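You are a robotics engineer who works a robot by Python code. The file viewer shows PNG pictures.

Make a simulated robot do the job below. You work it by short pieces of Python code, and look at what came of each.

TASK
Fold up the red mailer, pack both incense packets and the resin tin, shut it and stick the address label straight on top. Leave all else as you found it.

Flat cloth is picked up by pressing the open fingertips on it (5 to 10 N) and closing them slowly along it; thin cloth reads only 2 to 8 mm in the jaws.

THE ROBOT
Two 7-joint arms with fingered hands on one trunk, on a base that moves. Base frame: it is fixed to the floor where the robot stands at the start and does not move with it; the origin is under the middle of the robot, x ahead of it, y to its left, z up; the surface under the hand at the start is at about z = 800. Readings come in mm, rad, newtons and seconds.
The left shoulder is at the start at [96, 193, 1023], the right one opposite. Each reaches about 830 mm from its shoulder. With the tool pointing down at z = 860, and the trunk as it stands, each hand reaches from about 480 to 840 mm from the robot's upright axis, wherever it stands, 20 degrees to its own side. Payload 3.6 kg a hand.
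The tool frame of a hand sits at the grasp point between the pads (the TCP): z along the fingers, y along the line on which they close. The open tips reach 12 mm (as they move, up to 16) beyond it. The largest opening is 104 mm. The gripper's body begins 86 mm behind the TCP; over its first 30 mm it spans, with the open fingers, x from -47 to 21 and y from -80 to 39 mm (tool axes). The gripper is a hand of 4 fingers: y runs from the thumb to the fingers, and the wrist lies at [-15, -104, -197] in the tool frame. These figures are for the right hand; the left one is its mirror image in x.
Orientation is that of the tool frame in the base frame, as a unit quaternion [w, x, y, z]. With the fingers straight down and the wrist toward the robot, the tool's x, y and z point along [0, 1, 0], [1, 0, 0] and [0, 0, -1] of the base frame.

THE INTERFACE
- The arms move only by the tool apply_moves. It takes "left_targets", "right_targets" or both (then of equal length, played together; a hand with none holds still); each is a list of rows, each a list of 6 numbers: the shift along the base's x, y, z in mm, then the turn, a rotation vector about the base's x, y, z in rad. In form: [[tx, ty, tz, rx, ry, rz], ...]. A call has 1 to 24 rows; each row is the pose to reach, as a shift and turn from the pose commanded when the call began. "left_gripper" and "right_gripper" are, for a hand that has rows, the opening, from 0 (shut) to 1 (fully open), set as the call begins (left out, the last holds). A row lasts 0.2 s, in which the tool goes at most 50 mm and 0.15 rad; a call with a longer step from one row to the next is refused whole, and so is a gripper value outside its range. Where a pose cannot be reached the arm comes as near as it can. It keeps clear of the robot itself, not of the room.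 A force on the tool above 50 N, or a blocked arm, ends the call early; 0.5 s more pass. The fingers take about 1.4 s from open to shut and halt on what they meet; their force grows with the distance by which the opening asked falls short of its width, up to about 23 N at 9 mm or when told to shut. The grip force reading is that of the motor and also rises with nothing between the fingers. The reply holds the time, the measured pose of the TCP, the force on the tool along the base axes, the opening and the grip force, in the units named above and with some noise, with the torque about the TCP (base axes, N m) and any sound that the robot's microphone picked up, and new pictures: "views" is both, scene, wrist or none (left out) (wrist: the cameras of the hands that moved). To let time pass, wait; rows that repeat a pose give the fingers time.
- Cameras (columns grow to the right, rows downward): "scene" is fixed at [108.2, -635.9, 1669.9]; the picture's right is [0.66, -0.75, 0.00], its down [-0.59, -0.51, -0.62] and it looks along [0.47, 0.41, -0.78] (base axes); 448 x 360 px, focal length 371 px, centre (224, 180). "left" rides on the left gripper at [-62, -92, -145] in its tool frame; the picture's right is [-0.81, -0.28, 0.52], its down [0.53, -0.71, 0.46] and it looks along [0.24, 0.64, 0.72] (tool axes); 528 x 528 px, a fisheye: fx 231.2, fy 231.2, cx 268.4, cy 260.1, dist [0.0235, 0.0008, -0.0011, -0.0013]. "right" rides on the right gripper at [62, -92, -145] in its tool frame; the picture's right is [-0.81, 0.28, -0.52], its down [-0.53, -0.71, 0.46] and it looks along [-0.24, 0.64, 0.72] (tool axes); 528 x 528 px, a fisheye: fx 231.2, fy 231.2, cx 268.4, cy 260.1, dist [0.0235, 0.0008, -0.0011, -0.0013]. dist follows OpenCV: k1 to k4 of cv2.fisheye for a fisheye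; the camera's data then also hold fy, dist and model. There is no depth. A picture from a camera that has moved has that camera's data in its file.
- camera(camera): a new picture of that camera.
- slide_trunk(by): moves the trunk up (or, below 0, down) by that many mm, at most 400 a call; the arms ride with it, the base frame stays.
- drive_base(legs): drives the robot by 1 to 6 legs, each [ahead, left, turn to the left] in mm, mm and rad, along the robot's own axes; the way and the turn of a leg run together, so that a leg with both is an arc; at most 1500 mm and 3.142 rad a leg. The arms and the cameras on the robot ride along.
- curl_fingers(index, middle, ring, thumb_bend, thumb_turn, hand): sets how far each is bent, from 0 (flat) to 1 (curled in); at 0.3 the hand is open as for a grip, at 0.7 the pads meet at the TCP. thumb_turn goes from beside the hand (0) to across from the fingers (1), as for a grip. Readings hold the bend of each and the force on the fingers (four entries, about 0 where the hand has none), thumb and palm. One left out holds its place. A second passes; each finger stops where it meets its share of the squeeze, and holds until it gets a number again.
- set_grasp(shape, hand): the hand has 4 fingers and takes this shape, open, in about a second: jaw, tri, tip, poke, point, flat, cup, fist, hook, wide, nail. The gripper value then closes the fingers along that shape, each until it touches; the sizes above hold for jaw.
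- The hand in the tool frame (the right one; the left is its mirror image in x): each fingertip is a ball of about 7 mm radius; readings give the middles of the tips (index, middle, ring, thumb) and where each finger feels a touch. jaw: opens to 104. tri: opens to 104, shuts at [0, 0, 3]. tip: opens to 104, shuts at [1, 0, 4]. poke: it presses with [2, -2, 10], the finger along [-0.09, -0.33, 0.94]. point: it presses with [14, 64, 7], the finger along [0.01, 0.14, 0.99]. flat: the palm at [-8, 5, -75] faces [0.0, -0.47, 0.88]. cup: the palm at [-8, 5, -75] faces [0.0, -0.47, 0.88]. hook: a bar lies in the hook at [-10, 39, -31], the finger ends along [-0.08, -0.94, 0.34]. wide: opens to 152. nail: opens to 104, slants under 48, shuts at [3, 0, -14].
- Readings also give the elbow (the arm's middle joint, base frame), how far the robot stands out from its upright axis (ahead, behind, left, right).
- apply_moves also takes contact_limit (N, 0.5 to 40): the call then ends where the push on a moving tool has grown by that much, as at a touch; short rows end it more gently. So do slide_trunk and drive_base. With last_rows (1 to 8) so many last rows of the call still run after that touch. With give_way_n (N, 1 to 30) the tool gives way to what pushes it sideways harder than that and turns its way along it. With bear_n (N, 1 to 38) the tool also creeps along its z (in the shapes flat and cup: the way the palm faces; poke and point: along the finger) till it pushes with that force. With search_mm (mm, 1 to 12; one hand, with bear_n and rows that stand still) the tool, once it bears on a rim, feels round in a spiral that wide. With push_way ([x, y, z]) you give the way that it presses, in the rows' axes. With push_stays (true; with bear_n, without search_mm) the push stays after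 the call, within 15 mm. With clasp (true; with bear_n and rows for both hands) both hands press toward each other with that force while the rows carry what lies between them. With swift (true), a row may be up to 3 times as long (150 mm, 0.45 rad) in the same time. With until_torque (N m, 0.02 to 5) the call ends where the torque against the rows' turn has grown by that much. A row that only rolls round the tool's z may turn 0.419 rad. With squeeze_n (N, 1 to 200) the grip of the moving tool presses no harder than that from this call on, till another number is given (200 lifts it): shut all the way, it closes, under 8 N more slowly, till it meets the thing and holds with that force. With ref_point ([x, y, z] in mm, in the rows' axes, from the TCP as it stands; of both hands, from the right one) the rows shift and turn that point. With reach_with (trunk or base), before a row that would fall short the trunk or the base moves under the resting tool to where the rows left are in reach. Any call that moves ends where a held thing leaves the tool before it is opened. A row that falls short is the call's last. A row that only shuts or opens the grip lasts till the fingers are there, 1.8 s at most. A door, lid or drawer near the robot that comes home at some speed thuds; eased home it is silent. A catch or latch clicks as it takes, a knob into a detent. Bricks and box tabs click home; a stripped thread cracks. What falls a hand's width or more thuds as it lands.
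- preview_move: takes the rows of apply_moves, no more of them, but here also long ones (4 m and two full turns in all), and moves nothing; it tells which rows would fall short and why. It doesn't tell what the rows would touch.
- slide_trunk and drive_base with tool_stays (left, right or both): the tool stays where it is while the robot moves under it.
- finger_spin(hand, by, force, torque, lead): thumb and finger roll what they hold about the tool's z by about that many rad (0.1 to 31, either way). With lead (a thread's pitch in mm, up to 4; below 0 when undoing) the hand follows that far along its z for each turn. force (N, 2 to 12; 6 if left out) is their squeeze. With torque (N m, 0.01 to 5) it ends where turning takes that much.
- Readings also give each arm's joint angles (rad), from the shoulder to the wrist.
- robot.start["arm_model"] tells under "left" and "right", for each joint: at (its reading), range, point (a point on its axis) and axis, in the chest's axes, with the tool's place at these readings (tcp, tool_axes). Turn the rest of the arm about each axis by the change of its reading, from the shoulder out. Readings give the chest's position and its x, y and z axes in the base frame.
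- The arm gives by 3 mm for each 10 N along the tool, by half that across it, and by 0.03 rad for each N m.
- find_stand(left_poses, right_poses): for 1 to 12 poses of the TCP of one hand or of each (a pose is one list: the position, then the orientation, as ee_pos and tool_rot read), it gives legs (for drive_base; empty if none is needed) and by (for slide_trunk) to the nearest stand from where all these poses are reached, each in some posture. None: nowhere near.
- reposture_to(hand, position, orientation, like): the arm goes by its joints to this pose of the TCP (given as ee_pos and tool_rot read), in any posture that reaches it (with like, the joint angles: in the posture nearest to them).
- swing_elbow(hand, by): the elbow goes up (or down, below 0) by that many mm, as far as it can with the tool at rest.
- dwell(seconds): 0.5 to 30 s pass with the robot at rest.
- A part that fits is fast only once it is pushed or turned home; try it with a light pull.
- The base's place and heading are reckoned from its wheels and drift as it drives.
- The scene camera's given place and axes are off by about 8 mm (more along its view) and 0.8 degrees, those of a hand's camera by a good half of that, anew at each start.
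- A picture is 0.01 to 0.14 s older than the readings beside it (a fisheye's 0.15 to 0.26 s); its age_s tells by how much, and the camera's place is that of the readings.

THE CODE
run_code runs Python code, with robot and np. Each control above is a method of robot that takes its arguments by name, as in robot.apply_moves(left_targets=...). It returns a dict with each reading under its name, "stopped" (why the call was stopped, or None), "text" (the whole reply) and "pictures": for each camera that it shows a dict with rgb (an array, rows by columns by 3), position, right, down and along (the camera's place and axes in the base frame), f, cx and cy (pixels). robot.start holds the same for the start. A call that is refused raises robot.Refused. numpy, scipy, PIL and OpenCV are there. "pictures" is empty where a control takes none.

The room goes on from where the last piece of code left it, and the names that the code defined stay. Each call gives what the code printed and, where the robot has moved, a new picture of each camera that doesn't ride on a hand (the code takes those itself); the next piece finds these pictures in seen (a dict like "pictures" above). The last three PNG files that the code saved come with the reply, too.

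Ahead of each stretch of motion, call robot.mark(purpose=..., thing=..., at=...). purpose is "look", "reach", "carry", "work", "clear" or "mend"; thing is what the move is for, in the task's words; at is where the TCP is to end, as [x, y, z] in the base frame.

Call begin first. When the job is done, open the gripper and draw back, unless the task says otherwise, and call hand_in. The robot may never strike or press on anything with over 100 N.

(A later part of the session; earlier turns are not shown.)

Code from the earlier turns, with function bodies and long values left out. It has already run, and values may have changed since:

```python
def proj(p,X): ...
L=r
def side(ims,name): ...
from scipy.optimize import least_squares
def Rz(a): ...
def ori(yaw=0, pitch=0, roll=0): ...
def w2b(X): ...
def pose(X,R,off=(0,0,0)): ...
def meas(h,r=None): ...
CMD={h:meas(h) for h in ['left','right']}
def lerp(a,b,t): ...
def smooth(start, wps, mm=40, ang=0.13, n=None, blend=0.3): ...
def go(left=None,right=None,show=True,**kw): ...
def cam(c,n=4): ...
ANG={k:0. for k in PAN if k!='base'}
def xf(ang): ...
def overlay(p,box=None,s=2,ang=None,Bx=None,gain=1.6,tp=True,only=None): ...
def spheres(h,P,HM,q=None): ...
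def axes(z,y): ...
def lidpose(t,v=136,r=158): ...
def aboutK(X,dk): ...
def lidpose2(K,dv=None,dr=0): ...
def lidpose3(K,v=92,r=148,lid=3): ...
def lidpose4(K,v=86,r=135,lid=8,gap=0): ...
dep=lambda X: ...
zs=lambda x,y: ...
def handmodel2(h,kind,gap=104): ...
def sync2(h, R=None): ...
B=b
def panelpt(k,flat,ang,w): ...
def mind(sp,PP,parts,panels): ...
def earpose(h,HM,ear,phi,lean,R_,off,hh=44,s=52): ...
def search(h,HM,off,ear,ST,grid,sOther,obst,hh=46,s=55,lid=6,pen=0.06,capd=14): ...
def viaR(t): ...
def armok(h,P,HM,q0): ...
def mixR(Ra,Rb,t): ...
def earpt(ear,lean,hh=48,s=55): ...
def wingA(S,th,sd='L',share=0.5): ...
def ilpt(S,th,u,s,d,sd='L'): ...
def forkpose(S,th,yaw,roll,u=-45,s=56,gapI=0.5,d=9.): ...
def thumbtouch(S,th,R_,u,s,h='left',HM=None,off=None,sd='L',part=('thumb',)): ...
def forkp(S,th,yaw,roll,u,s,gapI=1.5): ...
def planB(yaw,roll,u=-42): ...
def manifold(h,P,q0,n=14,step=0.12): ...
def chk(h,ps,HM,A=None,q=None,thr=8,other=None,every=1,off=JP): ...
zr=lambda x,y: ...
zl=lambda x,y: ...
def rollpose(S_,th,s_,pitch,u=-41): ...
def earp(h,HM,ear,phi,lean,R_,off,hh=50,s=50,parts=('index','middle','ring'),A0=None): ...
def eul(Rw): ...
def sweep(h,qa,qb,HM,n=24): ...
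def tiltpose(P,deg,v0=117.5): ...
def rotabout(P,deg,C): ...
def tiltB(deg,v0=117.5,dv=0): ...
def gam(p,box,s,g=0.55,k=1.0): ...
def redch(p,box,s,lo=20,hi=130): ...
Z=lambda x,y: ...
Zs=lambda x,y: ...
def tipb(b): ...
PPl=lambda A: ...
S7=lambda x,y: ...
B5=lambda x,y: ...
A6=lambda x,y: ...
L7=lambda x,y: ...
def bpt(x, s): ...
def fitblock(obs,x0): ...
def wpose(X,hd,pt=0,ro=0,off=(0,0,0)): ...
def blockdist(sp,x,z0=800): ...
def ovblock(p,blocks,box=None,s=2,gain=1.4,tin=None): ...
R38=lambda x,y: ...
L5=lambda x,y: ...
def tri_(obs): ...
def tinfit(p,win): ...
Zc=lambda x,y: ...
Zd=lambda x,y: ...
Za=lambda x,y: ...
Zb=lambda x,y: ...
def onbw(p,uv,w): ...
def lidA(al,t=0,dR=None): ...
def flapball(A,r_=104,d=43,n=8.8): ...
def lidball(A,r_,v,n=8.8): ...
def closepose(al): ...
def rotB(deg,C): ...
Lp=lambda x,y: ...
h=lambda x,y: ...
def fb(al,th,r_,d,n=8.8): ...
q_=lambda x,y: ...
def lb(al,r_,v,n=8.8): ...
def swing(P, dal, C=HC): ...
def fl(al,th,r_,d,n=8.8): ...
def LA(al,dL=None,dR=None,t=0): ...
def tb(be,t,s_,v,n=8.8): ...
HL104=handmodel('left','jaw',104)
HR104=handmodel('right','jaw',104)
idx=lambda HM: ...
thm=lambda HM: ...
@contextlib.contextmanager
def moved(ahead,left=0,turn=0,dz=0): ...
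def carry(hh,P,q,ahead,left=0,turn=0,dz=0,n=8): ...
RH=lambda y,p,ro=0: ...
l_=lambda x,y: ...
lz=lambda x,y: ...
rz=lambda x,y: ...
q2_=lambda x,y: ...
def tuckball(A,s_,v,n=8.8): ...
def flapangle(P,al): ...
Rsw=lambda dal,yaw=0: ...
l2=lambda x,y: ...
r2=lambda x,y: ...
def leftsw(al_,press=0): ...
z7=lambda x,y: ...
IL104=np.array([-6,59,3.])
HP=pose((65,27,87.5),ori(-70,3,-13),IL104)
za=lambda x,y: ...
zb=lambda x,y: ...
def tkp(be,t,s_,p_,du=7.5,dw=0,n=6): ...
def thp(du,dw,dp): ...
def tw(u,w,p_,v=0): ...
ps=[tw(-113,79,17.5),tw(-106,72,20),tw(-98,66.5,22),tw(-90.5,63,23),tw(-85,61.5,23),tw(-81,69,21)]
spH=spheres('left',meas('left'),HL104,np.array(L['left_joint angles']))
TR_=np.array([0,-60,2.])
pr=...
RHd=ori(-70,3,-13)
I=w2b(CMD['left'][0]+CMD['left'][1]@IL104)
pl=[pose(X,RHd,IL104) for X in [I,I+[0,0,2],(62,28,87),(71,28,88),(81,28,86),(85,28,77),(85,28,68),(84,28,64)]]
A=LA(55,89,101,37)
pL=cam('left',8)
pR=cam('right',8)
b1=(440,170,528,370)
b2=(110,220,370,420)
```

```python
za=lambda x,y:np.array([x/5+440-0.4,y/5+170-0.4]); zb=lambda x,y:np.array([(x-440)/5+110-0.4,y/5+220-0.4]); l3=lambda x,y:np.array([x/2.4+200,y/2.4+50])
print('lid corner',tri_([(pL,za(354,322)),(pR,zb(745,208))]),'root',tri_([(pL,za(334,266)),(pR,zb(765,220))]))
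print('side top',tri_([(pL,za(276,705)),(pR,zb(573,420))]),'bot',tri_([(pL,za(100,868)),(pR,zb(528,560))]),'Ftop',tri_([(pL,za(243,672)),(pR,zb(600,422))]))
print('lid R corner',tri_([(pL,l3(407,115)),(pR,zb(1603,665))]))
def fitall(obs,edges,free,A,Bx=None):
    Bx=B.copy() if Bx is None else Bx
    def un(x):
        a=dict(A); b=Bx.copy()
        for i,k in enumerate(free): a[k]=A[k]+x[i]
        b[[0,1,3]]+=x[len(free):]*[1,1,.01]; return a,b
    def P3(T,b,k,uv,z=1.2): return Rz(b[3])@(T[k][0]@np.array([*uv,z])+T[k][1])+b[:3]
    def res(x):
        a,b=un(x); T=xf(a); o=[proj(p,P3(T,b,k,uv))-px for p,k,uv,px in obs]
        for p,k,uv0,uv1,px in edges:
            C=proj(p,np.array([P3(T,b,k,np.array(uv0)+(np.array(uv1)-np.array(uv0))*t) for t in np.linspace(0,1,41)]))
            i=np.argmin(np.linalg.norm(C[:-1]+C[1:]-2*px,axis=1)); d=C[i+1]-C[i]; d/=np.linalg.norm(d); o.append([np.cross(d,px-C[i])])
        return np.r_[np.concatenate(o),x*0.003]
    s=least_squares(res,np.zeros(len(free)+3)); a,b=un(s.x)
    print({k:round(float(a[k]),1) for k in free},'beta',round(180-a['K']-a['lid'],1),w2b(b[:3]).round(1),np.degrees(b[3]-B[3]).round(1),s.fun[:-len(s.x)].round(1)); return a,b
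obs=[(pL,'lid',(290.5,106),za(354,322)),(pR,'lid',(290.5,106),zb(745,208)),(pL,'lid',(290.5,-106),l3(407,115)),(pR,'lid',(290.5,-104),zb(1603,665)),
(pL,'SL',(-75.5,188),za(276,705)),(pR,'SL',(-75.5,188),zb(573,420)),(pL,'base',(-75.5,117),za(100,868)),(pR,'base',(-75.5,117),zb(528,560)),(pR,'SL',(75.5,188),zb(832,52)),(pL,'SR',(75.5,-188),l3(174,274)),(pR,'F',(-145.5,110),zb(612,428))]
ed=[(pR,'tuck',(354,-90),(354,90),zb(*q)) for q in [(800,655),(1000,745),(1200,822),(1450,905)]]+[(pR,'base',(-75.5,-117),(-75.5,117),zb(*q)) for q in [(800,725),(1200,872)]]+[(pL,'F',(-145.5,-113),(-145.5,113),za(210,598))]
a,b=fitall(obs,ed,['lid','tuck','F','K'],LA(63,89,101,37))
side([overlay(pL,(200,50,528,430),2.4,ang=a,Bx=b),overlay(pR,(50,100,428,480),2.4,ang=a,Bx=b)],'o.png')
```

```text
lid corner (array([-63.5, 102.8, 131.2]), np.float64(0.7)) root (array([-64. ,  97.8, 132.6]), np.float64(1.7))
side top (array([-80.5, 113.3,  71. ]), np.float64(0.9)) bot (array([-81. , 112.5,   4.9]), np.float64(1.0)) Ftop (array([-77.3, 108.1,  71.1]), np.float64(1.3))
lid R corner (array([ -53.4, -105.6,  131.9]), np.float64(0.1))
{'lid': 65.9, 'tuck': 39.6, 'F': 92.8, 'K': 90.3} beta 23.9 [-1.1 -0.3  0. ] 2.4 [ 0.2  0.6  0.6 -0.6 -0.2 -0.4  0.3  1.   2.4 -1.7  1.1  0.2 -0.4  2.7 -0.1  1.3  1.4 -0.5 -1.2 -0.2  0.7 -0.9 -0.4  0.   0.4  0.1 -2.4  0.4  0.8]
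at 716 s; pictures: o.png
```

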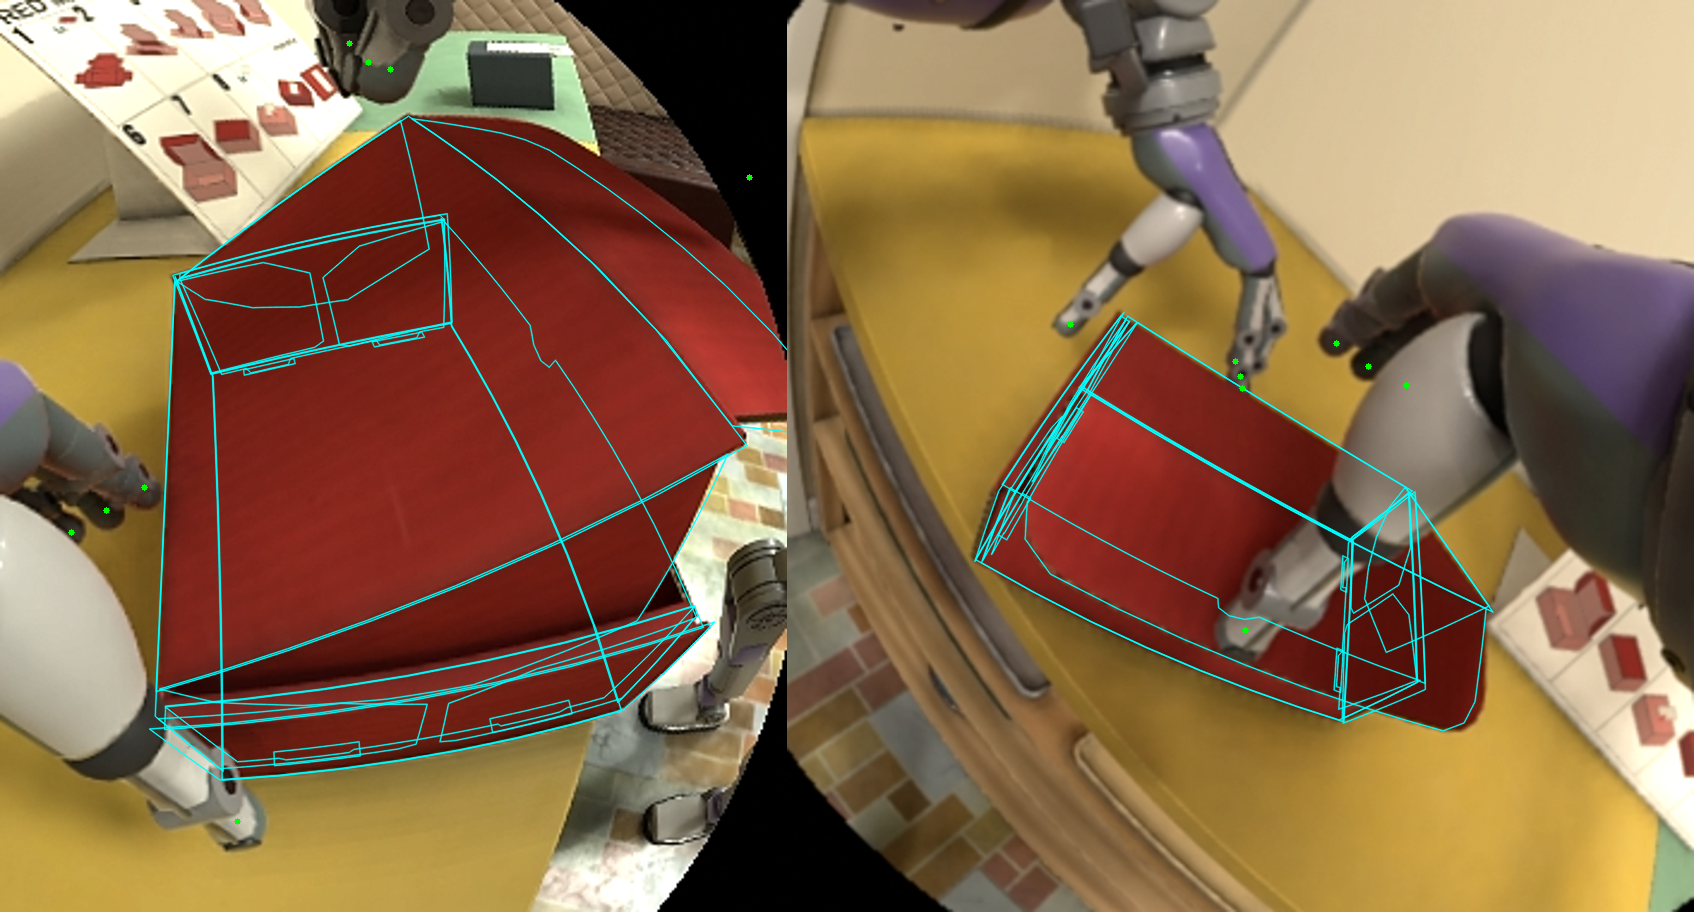

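```python
B[:]=b; ANG.update(K=90.3,F=92.8)
print(L['right_fingertips'][3],L['right_finger_gap'])
TR_=np.array([0.3,-58,2.])
I=w2b(meas('left')[0]+meas('left')[1]@np.array(L['left_fingertips'][0])); print(I)
PLb=(CMD['left'][0]+Rz(B[3])@np.array([-3.5,0,0]),CMD['left'][1])
seq=[(24,39,-6,0),(24,39,0,0),(26,50,1.5,0),(28,61,3.5,0),(29.5,72,4.5,0),(31,83,4.5,0),(32,94,4.5,0)]
pr=[tw(-134,130,15,27)]; As=[LA(66,89,101,39)]
for be,t,du,dw in seq:
    E=tb(be,t,63.5,26,0); X=E+[-7.5+du,0,-3.5+dw+1.2]; pr.append(tw(X[0],X[2],14,26)); As.append(LA(90-be,89,101,t))
spH=spheres('left',PLb,HL104,np.array(L['left_joint angles']))
chk('right',pr,HR104,As,thr=12,off=TR_,other=spH)
pl=[lerp(CMD['left'],PLb,0.6),PLb]
robot.mark(purpose='reach',thing='free edge of the tuck flap',at=pr[1][0].tolist())
r=go(left=pl,right=pr[:2])
pR=cam('right',4); overlay(pR,(100,180,428,480),3,ang=As[0],only=['tuck']).save('o.png')
```

```text
[1.4, -59.2, 2.3] 97.5
[85.3185 25.6863 64.494 ]
  0 [-134.   27.  130.] e 0 [ 2.3  0.4 -1.9  2.2  0.7 -1.4  1.8]   94
  1 [-132.   26.  113.] e 0 [ 2.3  0.4 -1.9  2.1  0.7 -1.3  1.8]  thumb-tuck:7 91
  2 [-126.   26.  113.] e 0 [ 2.3  0.4 -1.9  2.1  0.7 -1.3  1.8]  thumb-tuck:1 85
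  3 [-119.   26.  108.] e 0 [ 2.3  0.4 -1.9  2.1  0.6 -1.3  1.8]  index-lid:11 middle-lid:11 thumb-tuck:-1 78
  4 [-110.   26.  104.] e 0 [ 2.3  0.4 -1.9  2.1  0.6 -1.3  1.8]  index-lid:8 middle-lid:8 ring-lid:11 thumb-tuck:-3 69
  5 [-101.   26.   99.] e 0 [ 2.3  0.3 -1.9  2.   0.6 -1.3  1.8]  index-lid:6 middle-lid:6 ring-lid:9 thumb-tuck:-4 59
  6 [-91.  26.  95.] e 0 [ 2.3  0.3 -1.9  2.   0.6 -1.2  1.7]  index-lid:5 middle-lid:5 ring-lid:9 thumb-tuck:-4 49
  7 [-81.  26.  91.] e 0 [ 2.2  0.3 -1.9  1.9  0.6 -1.2  1.7]  index-lid:6 middle-lid:6 ring-lid:10 thumb-tuck:-4 thenar-tuck:11 38
t=717.4 stopped=None
 left: box=[71.6 82.3 61.6] err=[ 1.2 -0.5 -1. ] rerr=0.004 F=[ 0.2 -0.8 -0.3] T=[0.02, 0.0, -0.01] gap=102.9 ff=[0.1, 0.0, 0.0, 0.0, 0.0, 0.0]
   tips=[[82.3, 25.9, 63.6], [99.2, 28.6, 58.6], [114.0, 34.7, 57.2], [52.9, 139.4, 57.3]] q=[1.81, 0.58, -1.31, 1.0, 1.94, -1.12, -0.74] elb=[-162.  351.  266.]
 right: box=[-78.2  26.1 128.3] err=[-1.7  0.4 -0.7] rerr=0.012 F=[-0.   0.6  0.5] T=[-0.01, -0.02, -0.01] gap=97.5 ff=[0.0, 0.0, 0.1, 0.1, 0.1, 0.0]
   tips=[[-21.6, 32.1, 139.6], [-20.8, 15.2, 139.0], [-20.6, -2.5, 142.2], [-134.9, 27.7, 111.2]] q=[2.28, 0.36, -1.9, 2.16, 0.64, -1.36, 1.8] elb=[-266. -261.  383.]
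at 720 s; pictures: scene, o.png
```

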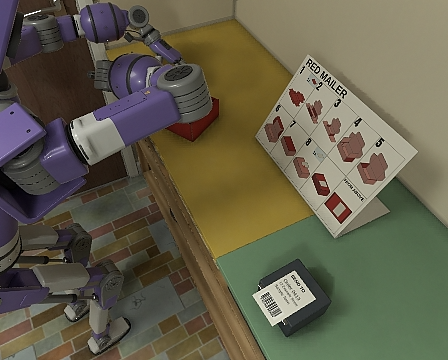

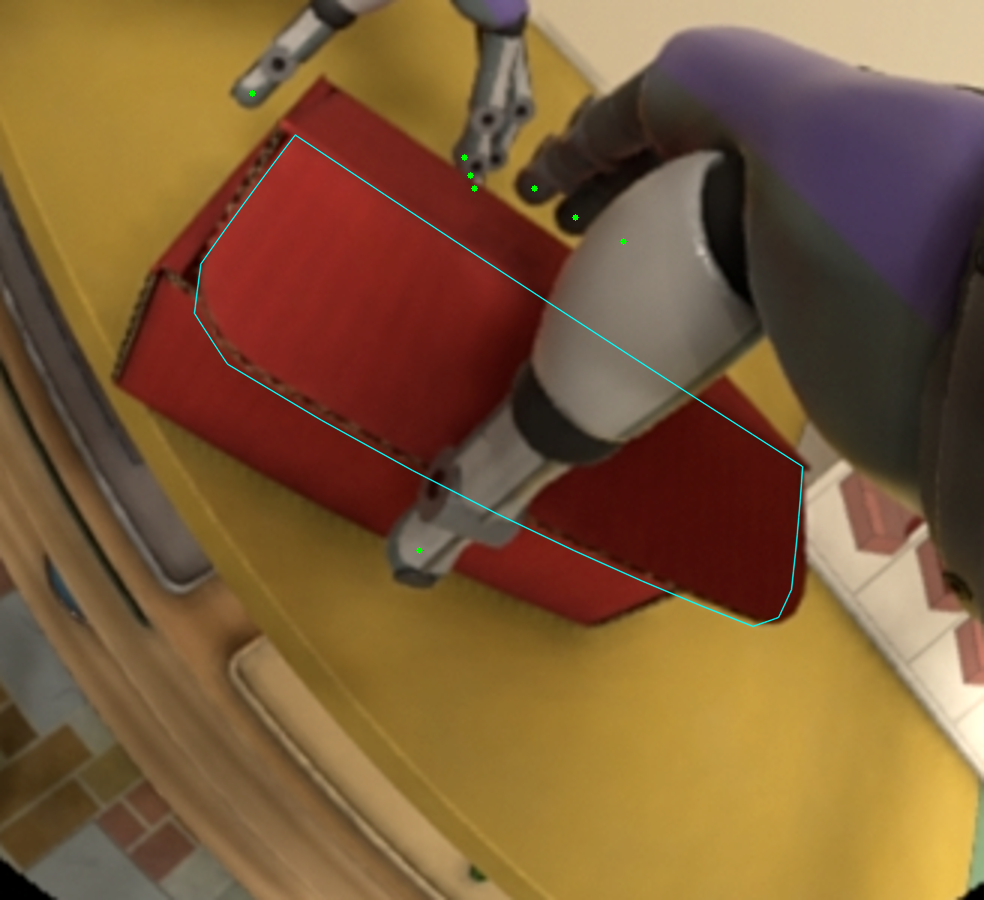

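```python
pr=[]
for be,t,du,dw in seq[1:]:
    E=tb(be,t,63.5,26,0); X=E+[-7.5+du+1,0,-3.5+dw+1.7]; pr.append(tw(X[0],X[2],15.5,26))
robot.mark(purpose='work',thing='fold the tuck flap of the red mailer',at=pr[-1][0].tolist())
r=go(right=pr,contact_limit=10)
pL=cam('left',2); pR=cam('right',2)
A=LA(58,89,101,94)
side([overlay(pL,(200,50,528,430),2.4,ang=A),overlay(pR,(50,100,428,480),2.4,ang=A)],'o.png')
```

```text
t=723.3 stopped=None
 left: box=[71.8 83.4 62.2] err=[ 1.4  0.6 -0.4] rerr=0.008 F=[ 4.5 -0.5 -0.3] T=[0.04, 0.01, 0.2] gap=103.3 ff=[4.0, 0.1, 0.0, 0.0, 0.1, 0.0]
   tips=[[83.2, 25.1, 63.0], [99.9, 29.9, 58.9], [114.7, 36.2, 57.5], [51.9, 140.0, 57.6]] q=[1.82, 0.59, -1.31, 1.0, 1.94, -1.12, -0.72] elb=[-161.  350.  268.]
 right: box=[-23.7  26.4 107.7] err=[ 0.8  0.7 -1.4] rerr=0.011 F=[-3.7  0.1  0.7] T=[0.02, 0.02, 0.0] gap=94.8 ff=[0.0, 0.0, 0.0, 0.0, 3.4, 0.0]
   tips=[[32.6, 32.5, 120.4], [33.5, 15.6, 119.9], [33.7, -2.1, 123.1], [-75.0, 26.8, 89.2]] q=[2.24, 0.32, -1.94, 1.96, 0.59, -1.22, 1.76] elb=[-257. -249.  369.]
 | left_touch: [[-12.0, 54.6, 0.3], -, -, -]
 | right_touch: [-, -, -, [1.5, -47.1, -13.0]]
at 726 s; pictures: scene, o.png
```

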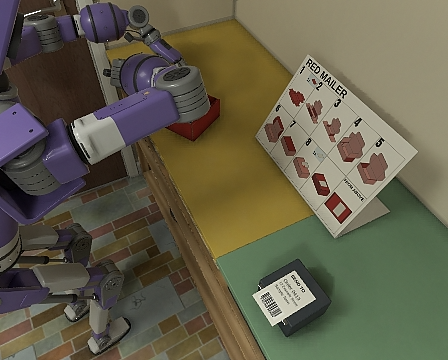

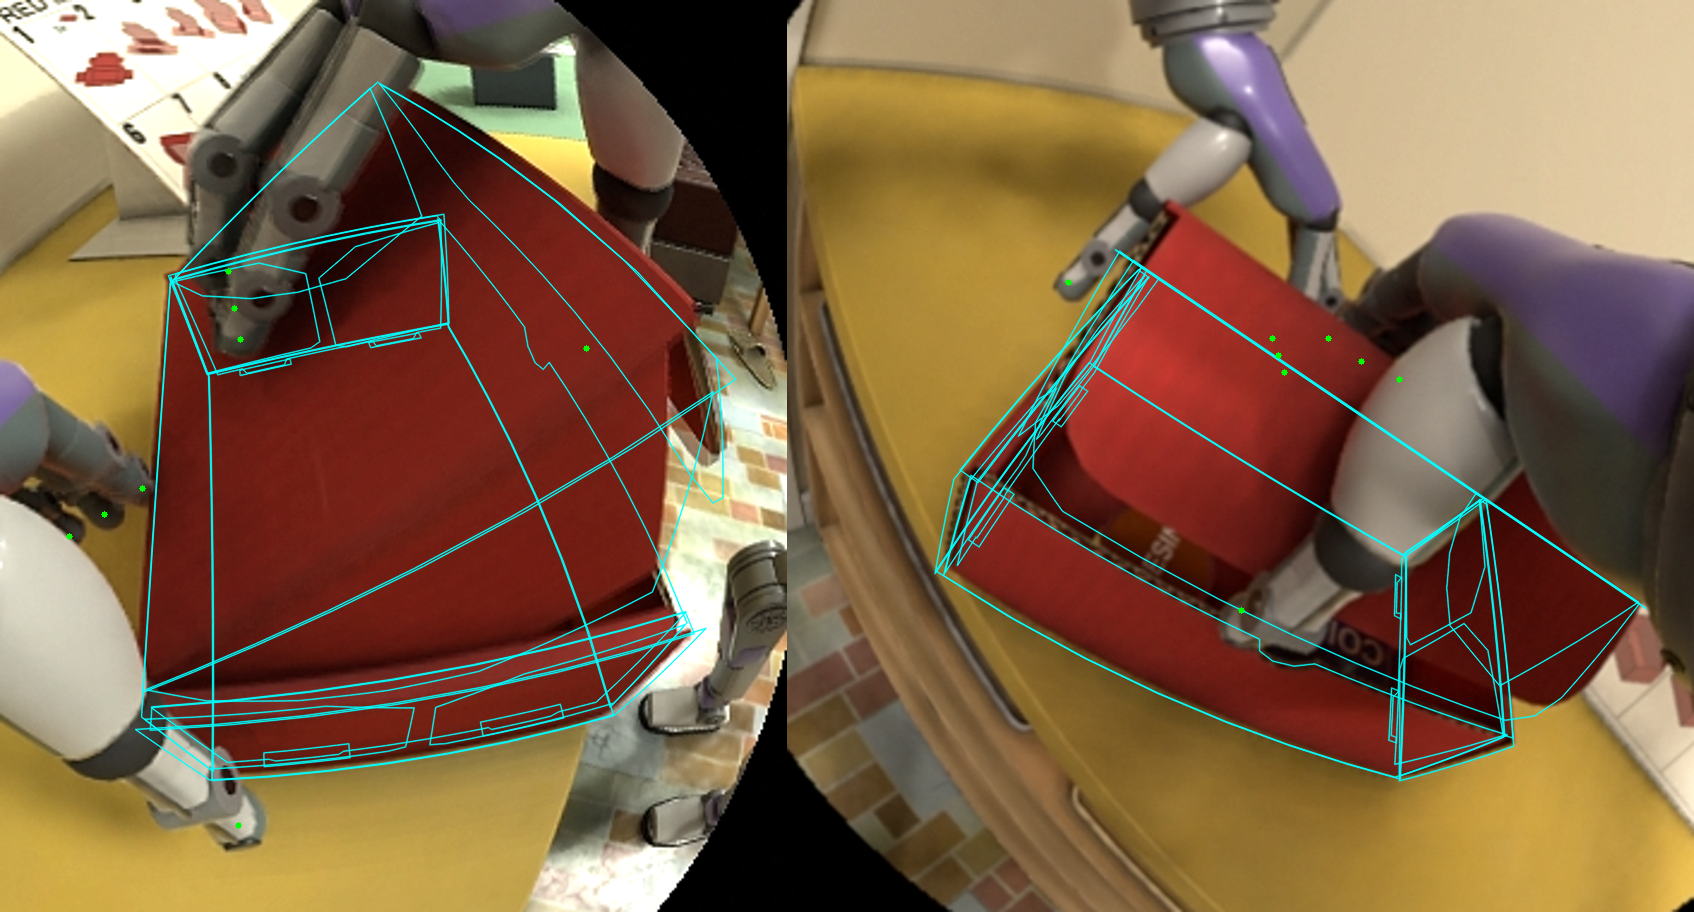

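```python
r3=lambda x,y:np.array([(x-787)/2.4+50,y/2.4+100])
obs=[(pL,'lid',(290.5,106),l3(693,322)),(pR,'lid',(290.5,106),r3(1167,203)),(pL,'SL',(-75.5,188),l3(698,625)),(pL,'base',(-75.5,117),l3(607,722)),(pR,'base',(-75.5,117),r3(943,565)),(pR,'base',(-75.5,-117),r3(1405,780)),(pL,'SR',(75.5,-188),l3(168,274))]
ed=[(pR,'tuck',(354,-90),(354,90),r3(*q)) for q in [(1130,493),(1200,537),(1520,697)]]+[(pR,'base',(-75.5,-117),(-75.5,117),r3(1200,712))]+[(pR,'F',(-145.5,-113),(-145.5,113),r3(*q)) for q in [(1060,522),(1200,603),(1400,700)]]+[(pL,'tuck',(290,101),(350,101),l3(712,410))]
a,b=fitall(obs,ed,['lid','tuck','F','K'],LA(53,89,101,100))
side([overlay(pL,(200,50,528,430),2.4,ang=a,Bx=b),overlay(pR,(50,100,428,480),2.4,ang=a,Bx=b)],'o.png')
Bs=B.copy(); B[:]=b
for k,uv in [('tuck',(354,26)),('lid',(290.5,26)),('F',(-145.5,26)),('K',(146.5,26))]:
    X=panelpt(k,uv,a,1.2); print(k,(w2b(X) if np.linalg.norm(X)>500 else X).round(1))
print(w2b(meas('right')[0]+meas('right')[1]@np.array(L['right_fingertips'][3])),w2b(meas('right')[0]+meas('right')[1]@np.array([1.5,-47.1,-13])))
```

```text
{'lid': 54.0, 'tuck': 91.3, 'F': 92.9, 'K': 88.9} beta 37.1 [ 1.2 -2.3  0. ] -1.0 [-1.1 -1.3 -3.2 -1.2 -1.6  0.9 -0.3 -3.2 -2.   0.5 -2.   0.5  0.1 -1.4  1.2  0.4 -0.6 -0.6  0.6  0.5 -1.4 -0.5]
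tuck [-76.1  26.  108.6]
lid [-38.9  26.  160.1]
F [-70.9  26.   72.1]
K [75.9 26.  73.2]
[-76.7344  27.76    89.1724] [-74.2292  29.057  107.1669]
at 726 s; pictures: o.png
```

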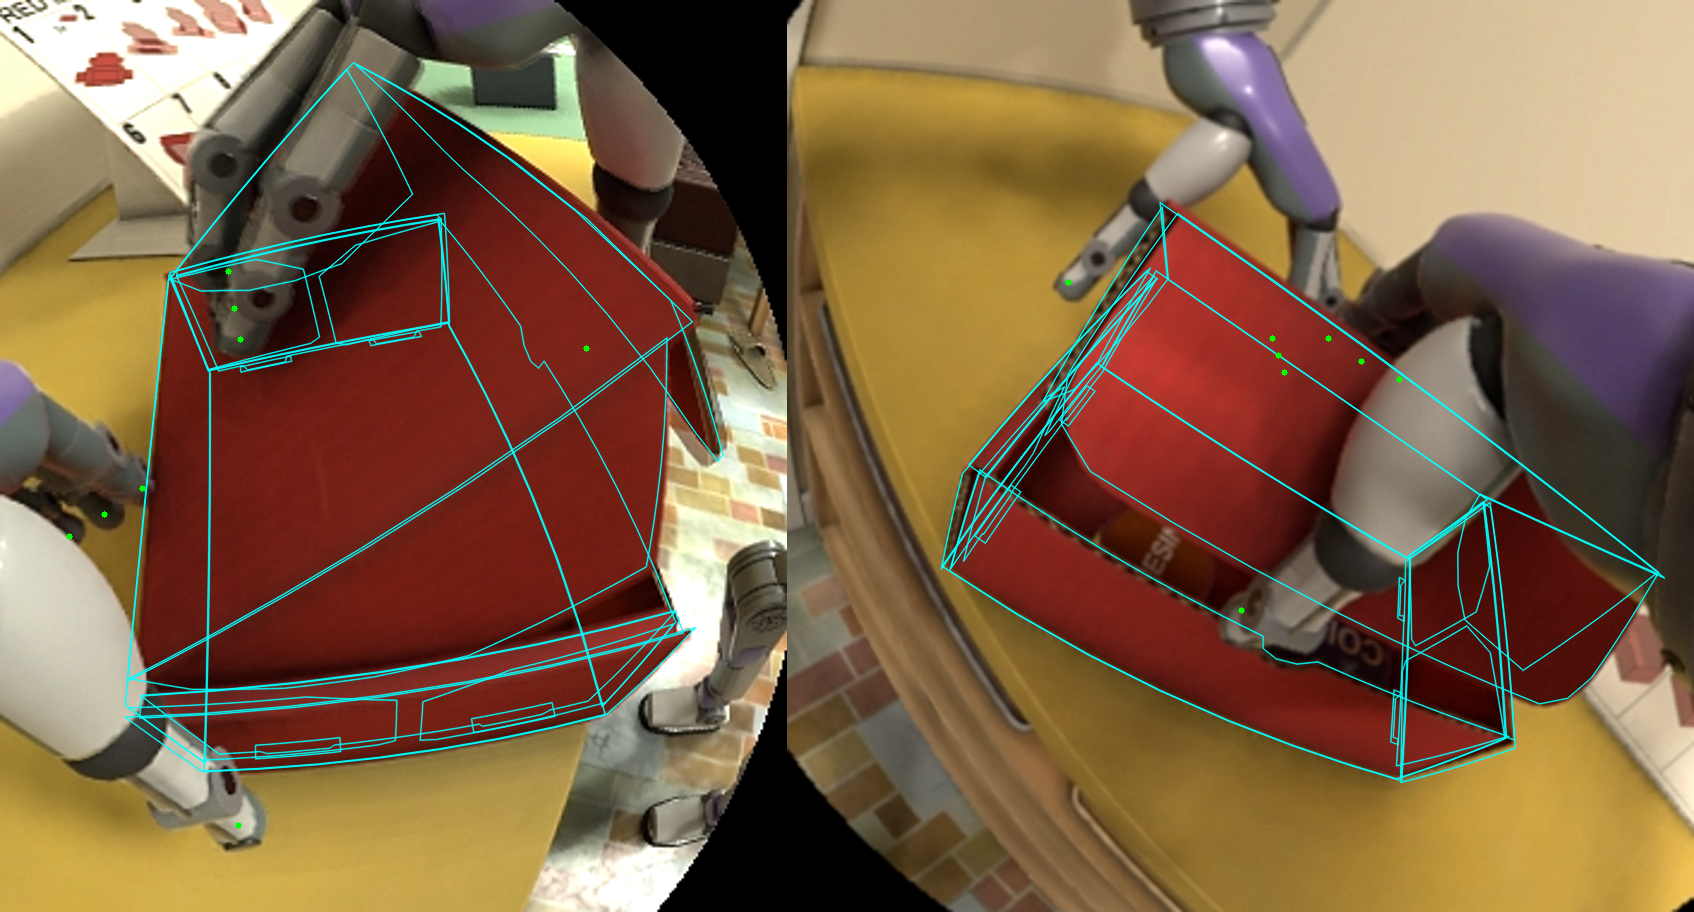

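```python
ANG.update(K=89.5,F=92.9)
T=w2b(CMD['right'][0]+CMD['right'][1]@TR_); print(T)
ps=[tw(T[0]+7,T[2]-2,15.5,28),tw(T[0]+14,T[2]-4,15.5,28)]
r=go(right=ps,contact_limit=8)
ps=[tw(-84,93,15,28),tw(-101,103,14,27),tw(-116,116,12,27),tw(-122,133,8,26),tw(-114,150,4,25),tw(-99,156,1,25)]
robot.mark(purpose='reach',thing='face of the tuck flap',at=ps[-1][0].tolist())
if r['stopped'] is None: r=go(right=ps)
pL=cam('left',2); pR=cam('right',3)
A=LA(56,89,101,59)
side([overlay(pL,(200,50,528,430),2.4,ang=A),overlay(pR,(50,100,428,480),2.4,ang=A)],'o.png')
```

```text
[-81.4936  26.9062  91.6402]
t=728.9 stopped=None
 left: box=[68.6 87.1 63.3] err=[0.9 0.9 0.7] rerr=0.006 F=[ 3.  -0.  -2.2] T=[0.05, 0.01, 0.22] gap=104.3 ff=[2.8, 0.0, 0.0, 0.0, 0.1, 0.1]
   tips=[[82.5, 27.3, 65.5], [97.4, 34.0, 60.0], [112.1, 40.5, 58.7], [48.1, 143.4, 58.7]] q=[1.82, 0.59, -1.31, 1.0, 1.94, -1.12, -0.73] elb=[-168.  350.  268.]
 right: box=[-14.   27.3 105.1] err=[-1.8 -0.4  0. ] rerr=0.009 F=[-3.2 -0.5  0.6] T=[0.03, 0.02, 0.0] gap=91.2 ff=[0.0, 0.1, 0.0, 0.0, 3.2, 0.0]
   tips=[[42.3, 33.6, 117.7], [43.2, 16.7, 117.2], [43.5, -0.9, 120.4], [-68.6, 27.3, 87.3]] q=[2.23, 0.3, -1.94, 1.89, 0.59, -1.2, 1.74] elb=[-251. -244.  362.]
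 | left_touch: [[-10.5, 56.7, -2.1], -, -, -]
 | right_touch: [-, -, -, [1.0, -50.6, -16.6]]
t=731.0 stopped=None
 left: box=[68.1 87.1 63.5] err=[0.4 0.9 0.9] rerr=0.003 F=[0.8 1.  1. ] T=[0.0, 0.04, 0.06] gap=101.7 ff=[0.7, 0.0, 0.0, 0.0, 0.1, 0.1]
   tips=[[82.2, 29.5, 65.2], [96.7, 33.9, 60.4], [111.4, 40.3, 59.0], [47.8, 143.5, 58.7]] q=[1.81, 0.58, -1.32, 0.99, 1.95, -1.11, -0.74] elb=[-164.  348.  270.]
 right: box=[-40.9  25.4 157.1] err=[ 0.1  0.7 -1.9] rerr=0.012 F=[-1.1 -0.  -0.4] T=[-0.01, -0.03, 0.0] gap=95.4 ff=[0.0, 0.1, 0.1, 0.0, 0.8, 0.1]
   tips=[[18.3, 32.0, 155.1], [17.5, 14.9, 154.6], [18.5, -2.8, 157.5], [-101.8, 25.4, 155.1]] q=[2.34, 0.33, -1.81, 1.85, 1.06, -1.22, 1.47] elb=[-261. -252.  404.]
 | left_touch: [[-10.9, 56.0, 0.8], -, -, -]
 | right_touch: [-, -, -, [-0.1, -54.1, -0.3]]
at 734 s; pictures: scene, o.png
```

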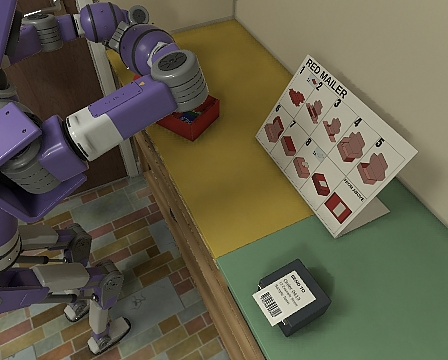

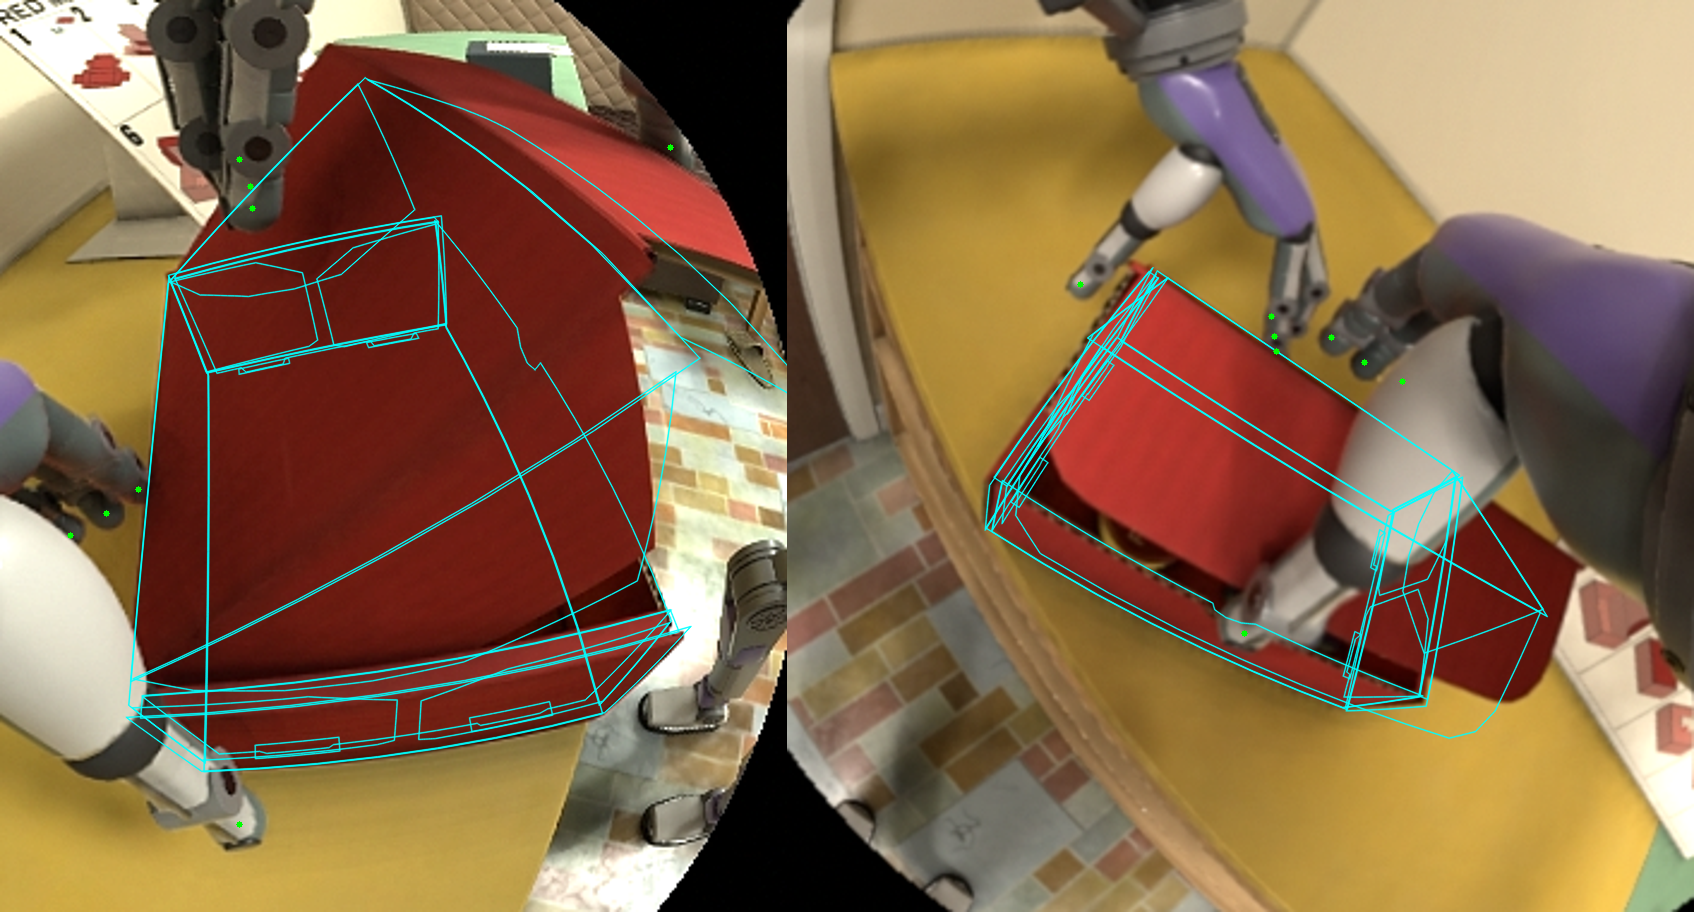

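```python
ps=[tw(-102,140,2,26),tw(-100,124,4.5,26),tw(-92,110,7,26),tw(-83,100.5,8,26),tw(-75,94.5,8,26),tw(-67,91,7.5,26)]
robot.mark(purpose='work',thing='tuck flap into the red mailer',at=ps[-1][0].tolist())
r=go(right=ps,contact_limit=10)
pL=cam('left',2); pR=cam('right',3)
A=LA(56.5,89,101,105)
side([overlay(pL,(200,50,528,430),2.4,ang=A),overlay(pR,(50,100,428,480),2.4,ang=A)],'o.png')
```

```text
t=738.2 stopped=None
 left: box=[69.7 86.8 62.9] err=[2.  0.6 0.3] rerr=0.003 F=[ 2.3 -1.1  1.3] T=[-0.03, -0.01, 0.14] gap=101.6 ff=[2.7, 0.0, 0.1, 0.0, 0.0, 0.0]
   tips=[[81.5, 35.0, 62.5], [98.3, 33.6, 59.9], [113.0, 40.1, 58.6], [49.0, 142.6, 58.9]] q=[1.81, 0.58, -1.32, 0.99, 1.95, -1.11, -0.74] elb=[-164.  348.  270.]
 right: box=[ -8.4  25.5 102.9] err=[ 1.4 -0.2  2.3] rerr=0.031 F=[-1.9  0.4  6.5] T=[0.11, -0.43, -0.01] gap=92.5 ff=[6.3, 0.0, 0.1, 0.0, 3.4, 0.1]
   tips=[[43.6, 31.7, 106.5], [48.9, 14.5, 108.3], [50.5, -2.8, 111.2], [-66.5, 25.9, 92.7]] q=[2.23, 0.29, -1.92, 1.8, 0.76, -1.13, 1.61] elb=[-249. -241.  373.]
 | left_touch: [[-10.0, 52.4, 4.8], -, -, -]
 | right_touch: [[5.6, 49.1, 6.8], -, -, [0.9, -52.2, -15.2]]
at 741 s; pictures: scene, o.png
```

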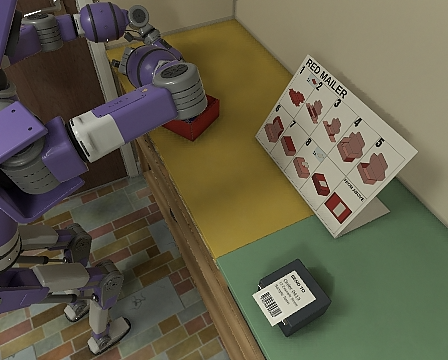

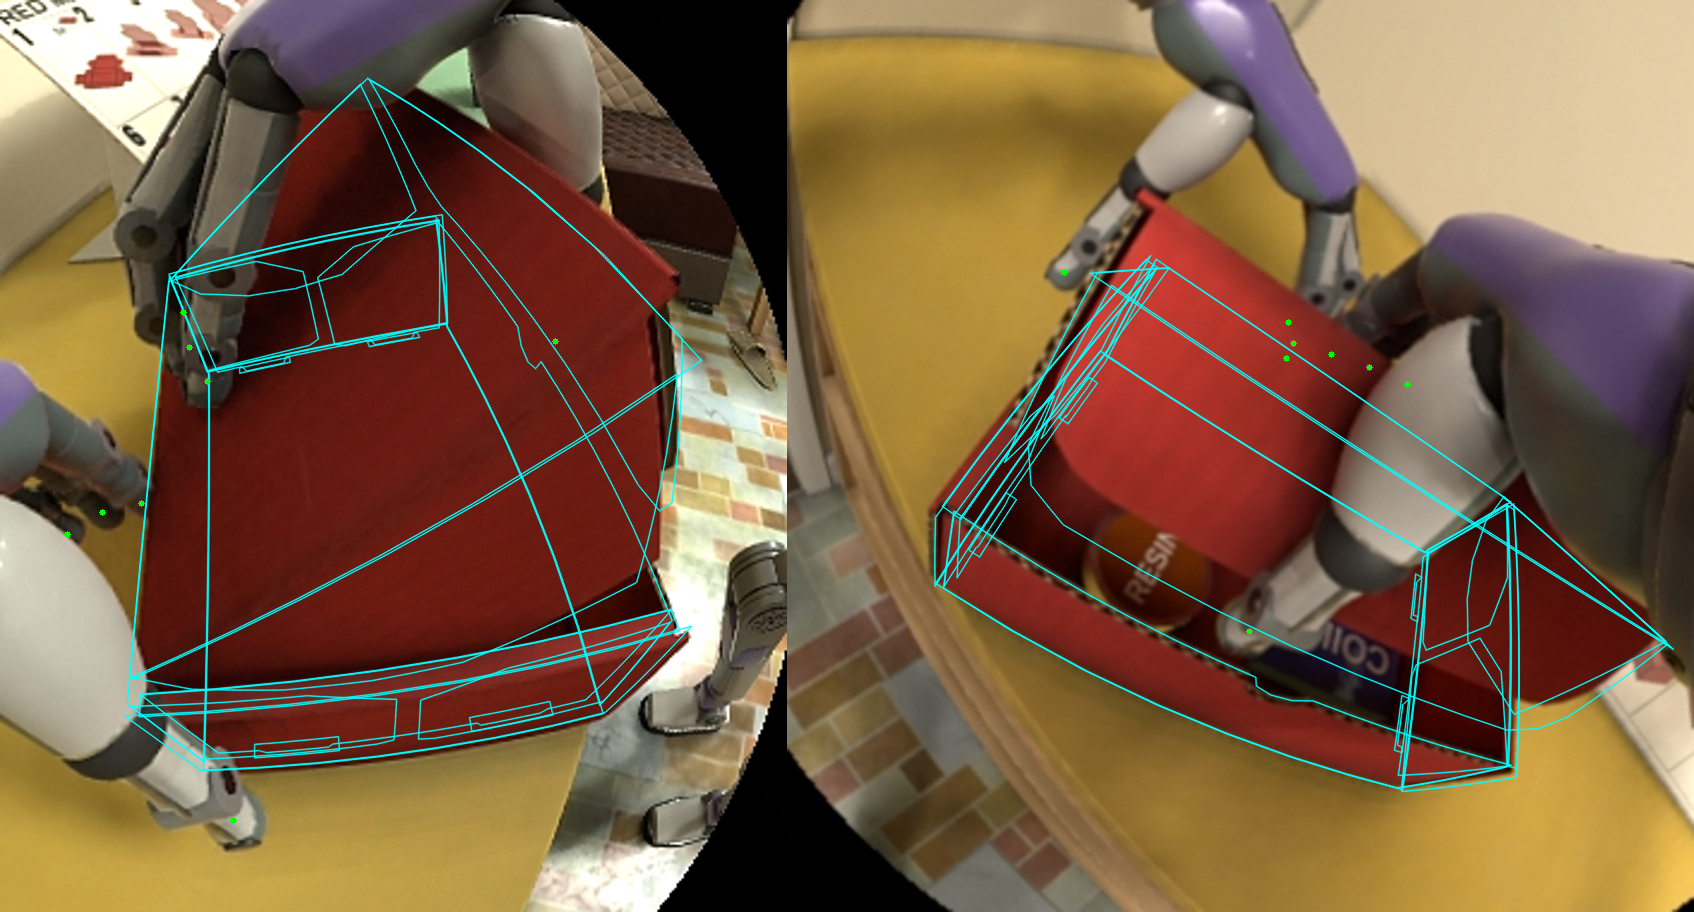

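```python
obs=[(pL,'lid',(290.5,106),l3(678,288)),(pR,'lid',(290.5,106),r3(1137,196)),(pL,'SL',(-75.5,188),l3(692,630)),(pL,'base',(-75.5,117),l3(605,720)),(pR,'base',(-75.5,117),r3(935,578)),(pR,'base',(-75.5,-117),r3(1403,788)),(pR,'SL',(-75.5,188),r3(932,512)),(pL,'SR',(75.5,-188),l3(168,276))]
ed=[(pR,'tuck',(354,-90),(354,90),r3(*q)) for q in [(1130,513),(1200,550),(1540,700)]]+[(pR,'base',(-75.5,-117),(-75.5,117),r3(1200,718))]+[(pR,'F',(-145.5,-113),(-145.5,113),r3(*q)) for q in [(1040,573),(1200,660),(1380,740)]]+[(pL,'tuck',(290,101),(350,101),l3(672,400))]
a,b=fitall(obs,ed,['lid','tuck','F','K'],LA(51,89,101,103))
side([overlay(pL,(200,50,528,430),2.4,ang=a,Bx=b),overlay(pR,(50,100,428,480),2.4,ang=a,Bx=b)],'o.png')
Bs=B.copy(); B[:]=b
def pb_(k,uv,a,z=1.2):
    X=panelpt(k,uv,a,z); return (w2b(X) if np.linalg.norm(X)>500 else X).round(1)
for k,uv in [('tuck',(354,26)),('lid',(290.5,26)),('F',(-145.5,26)),('K',(146.5,26))]: print(k,pb_(k,uv,a))
print(w2b(meas('right')[0]+meas('right')[1]@np.array(L['right_fingertips'][3])),w2b(meas('right')[0]+meas('right')[1]@np.array([0.9,-52.2,-15.2])))
```

```text
{'lid': 49.0, 'tuck': 107.7, 'F': 89.8, 'K': 90.6} beta 40.4 [1.1 1.3 0. ] 0.1 [-0.8 -1.  -2.1 -0.1 -1.1  0.1 -1.  -1.5 -1.9  0.9 -1.3 -0.3 -0.2 -0.6 -1.3 -0.8 -1.1 -0.   2.2  1.6  1.8  0.6 -2.9 -0.4]
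tuck [-60.5  26.  107.9]
lid [-35.9  26.  166.5]
F [-74.7  26.   72.2]
K [73.8 26.  73.2]
[-67.5212  24.7651  92.695 ] [-63.3742  25.1211 109.4845]
at 741 s; pictures: o.png
```

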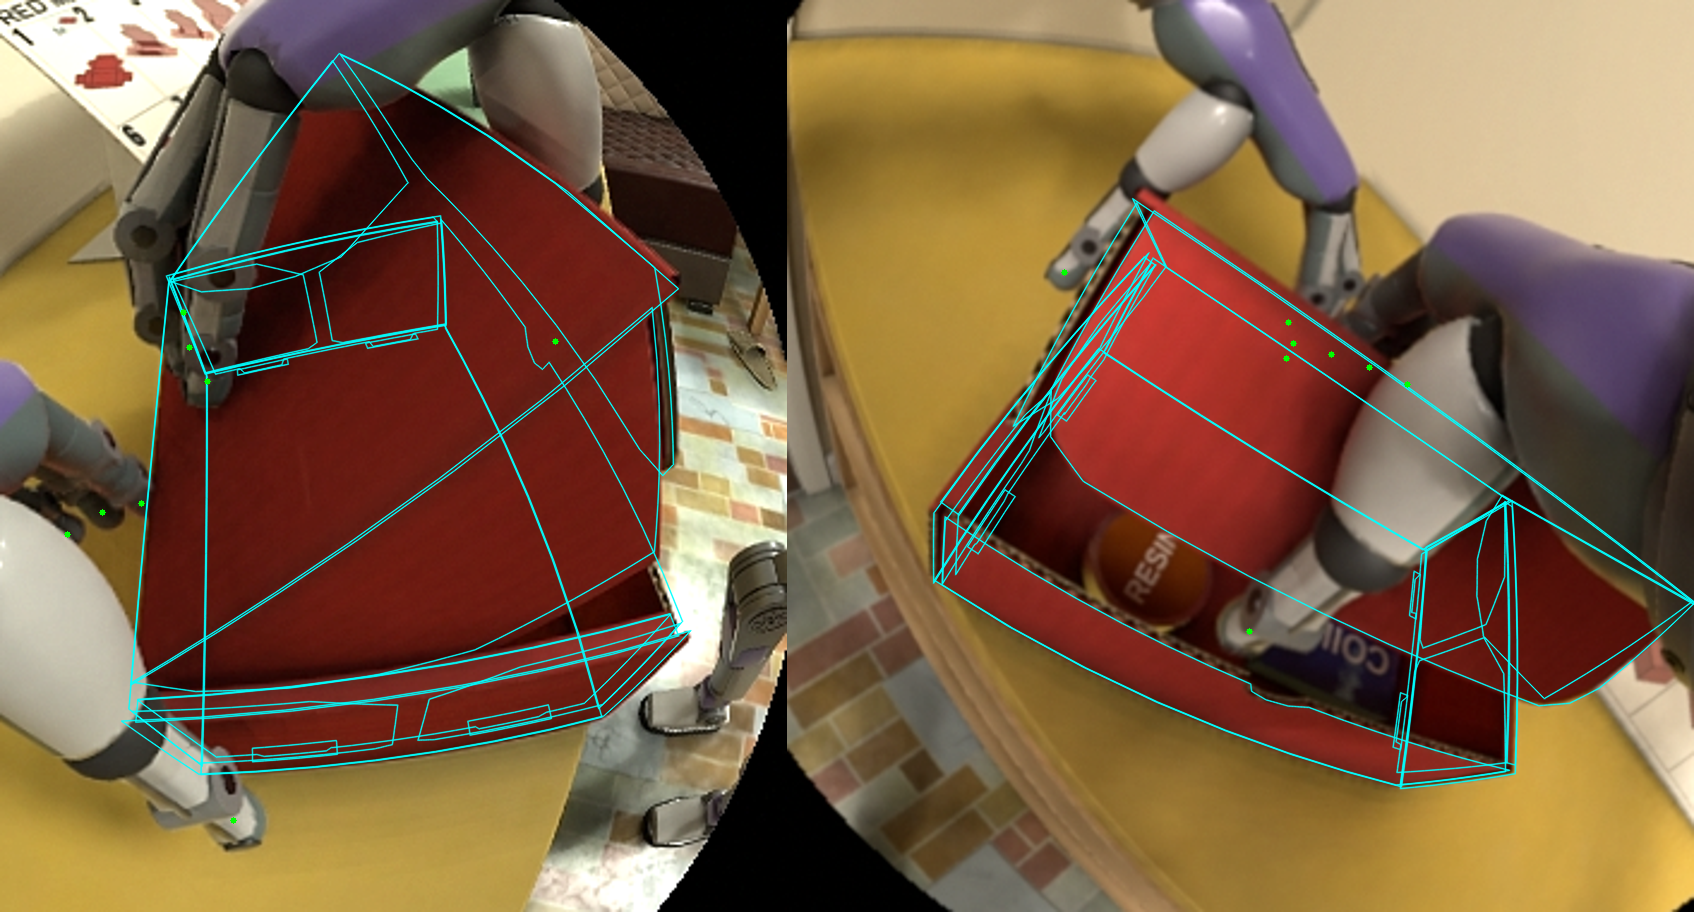

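```python
ANG.update(K=90.5,F=91)
RP_L=ori(-70,3,-8)
spR=spheres('right',meas('right'),HR104,np.array(L['right_joint angles']))
wl=[pose((90,48,84),RHd,IL104),pose((72,80,122),RHd,IL104),pose((32,84,160),RP_L,IL104),pose(lb(50,105,82,13),RP_L,IL104)]
pl=smooth(CMD['left'],wl,mm=26)
chk('left',pl,HL104,LA(49.6,89,101,107),thr=12,off=IL104,other=spR)
robot.mark(purpose='reach',thing='lid of the red mailer',at=pl[-1][0].tolist())
r=go(left=pl)
pL=cam('left',2); pR=cam('right',3)
A=LA(49.6,89,101,107)
side([overlay(pL,(200,50,528,430),2.4,ang=A),overlay(pR,(50,100,428,480),2.4,ang=A)],'o.png')
```

```text
0 [87. 43. 80.] e 0 [ 1.8  0.6 -1.3  1.   2.  -1.1 -0.7] h132 w180 index-K:5 index-lid:5 29
  1 [84. 59. 97.] e 0 [ 1.8  0.7 -1.3  1.1  2.  -1.2 -0.7] h121 w169  31
  2 [ 75.  72. 114.] e 0 [ 1.9  0.7 -1.3  1.1  2.  -1.2 -0.7] h114 w160  34
  3 [ 62.  80. 131.] e 0 [ 1.9  0.8 -1.3  1.3  2.  -1.2 -0.6] h113 w156  38
  4 [ 45.  83. 147.] e 0 [ 1.9  0.9 -1.3  1.4  1.9 -1.1 -0.5] h119 w158  38
  5 [ 24.  83. 156.] e 0 [ 1.9  0.9 -1.3  1.5  1.9 -1.1 -0.5] h117 w152  35
  6 [  2.  82. 151.] e 0 [ 1.9  1.  -1.3  1.7  1.9 -1.1 -0.4] h116 w146 index-lid:3 middle-lid:10 34
t=744.6 stopped=None
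 left: box=[-11.8 139.3 149.7] err=[ 1.  -0.3 -0. ] rerr=0.006 F=[0.4 0.5 0.6] T=[-0.01, -0.01, 0.0] gap=103.8 ff=[0.0, 0.0, 0.1, 0.0, 0.0, 0.0]
   tips=[[2.4, 82.5, 150.9], [18.2, 86.8, 147.4], [32.8, 93.6, 147.4], [-33.4, 194.7, 145.8]] q=[1.9, 0.99, -1.31, 1.66, 1.86, -1.08, -0.39] elb=[-220.  457.  311.]
 right: box=[ -8.8  24.9 101.1] err=[2.  0.5 0.5] rerr=0.030 F=[-1.   0.   5.4] T=[0.08, -0.37, 0.03] gap=92.9 ff=[6.0, 0.0, 0.1, 0.0, 2.7, 0.1]
   tips=[[43.2, 31.1, 104.7], [48.5, 13.9, 106.4], [50.0, -3.4, 109.4], [-64.8, 25.0, 91.5]] q=[2.23, 0.29, -1.91, 1.79, 0.77, -1.13, 1.61] elb=[-252. -243.  370.]
 | right_touch: [[6.6, 49.3, 8.1], -, -, [1.3, -49.7, -14.3]]
at 748 s; pictures: scene, o.png
```

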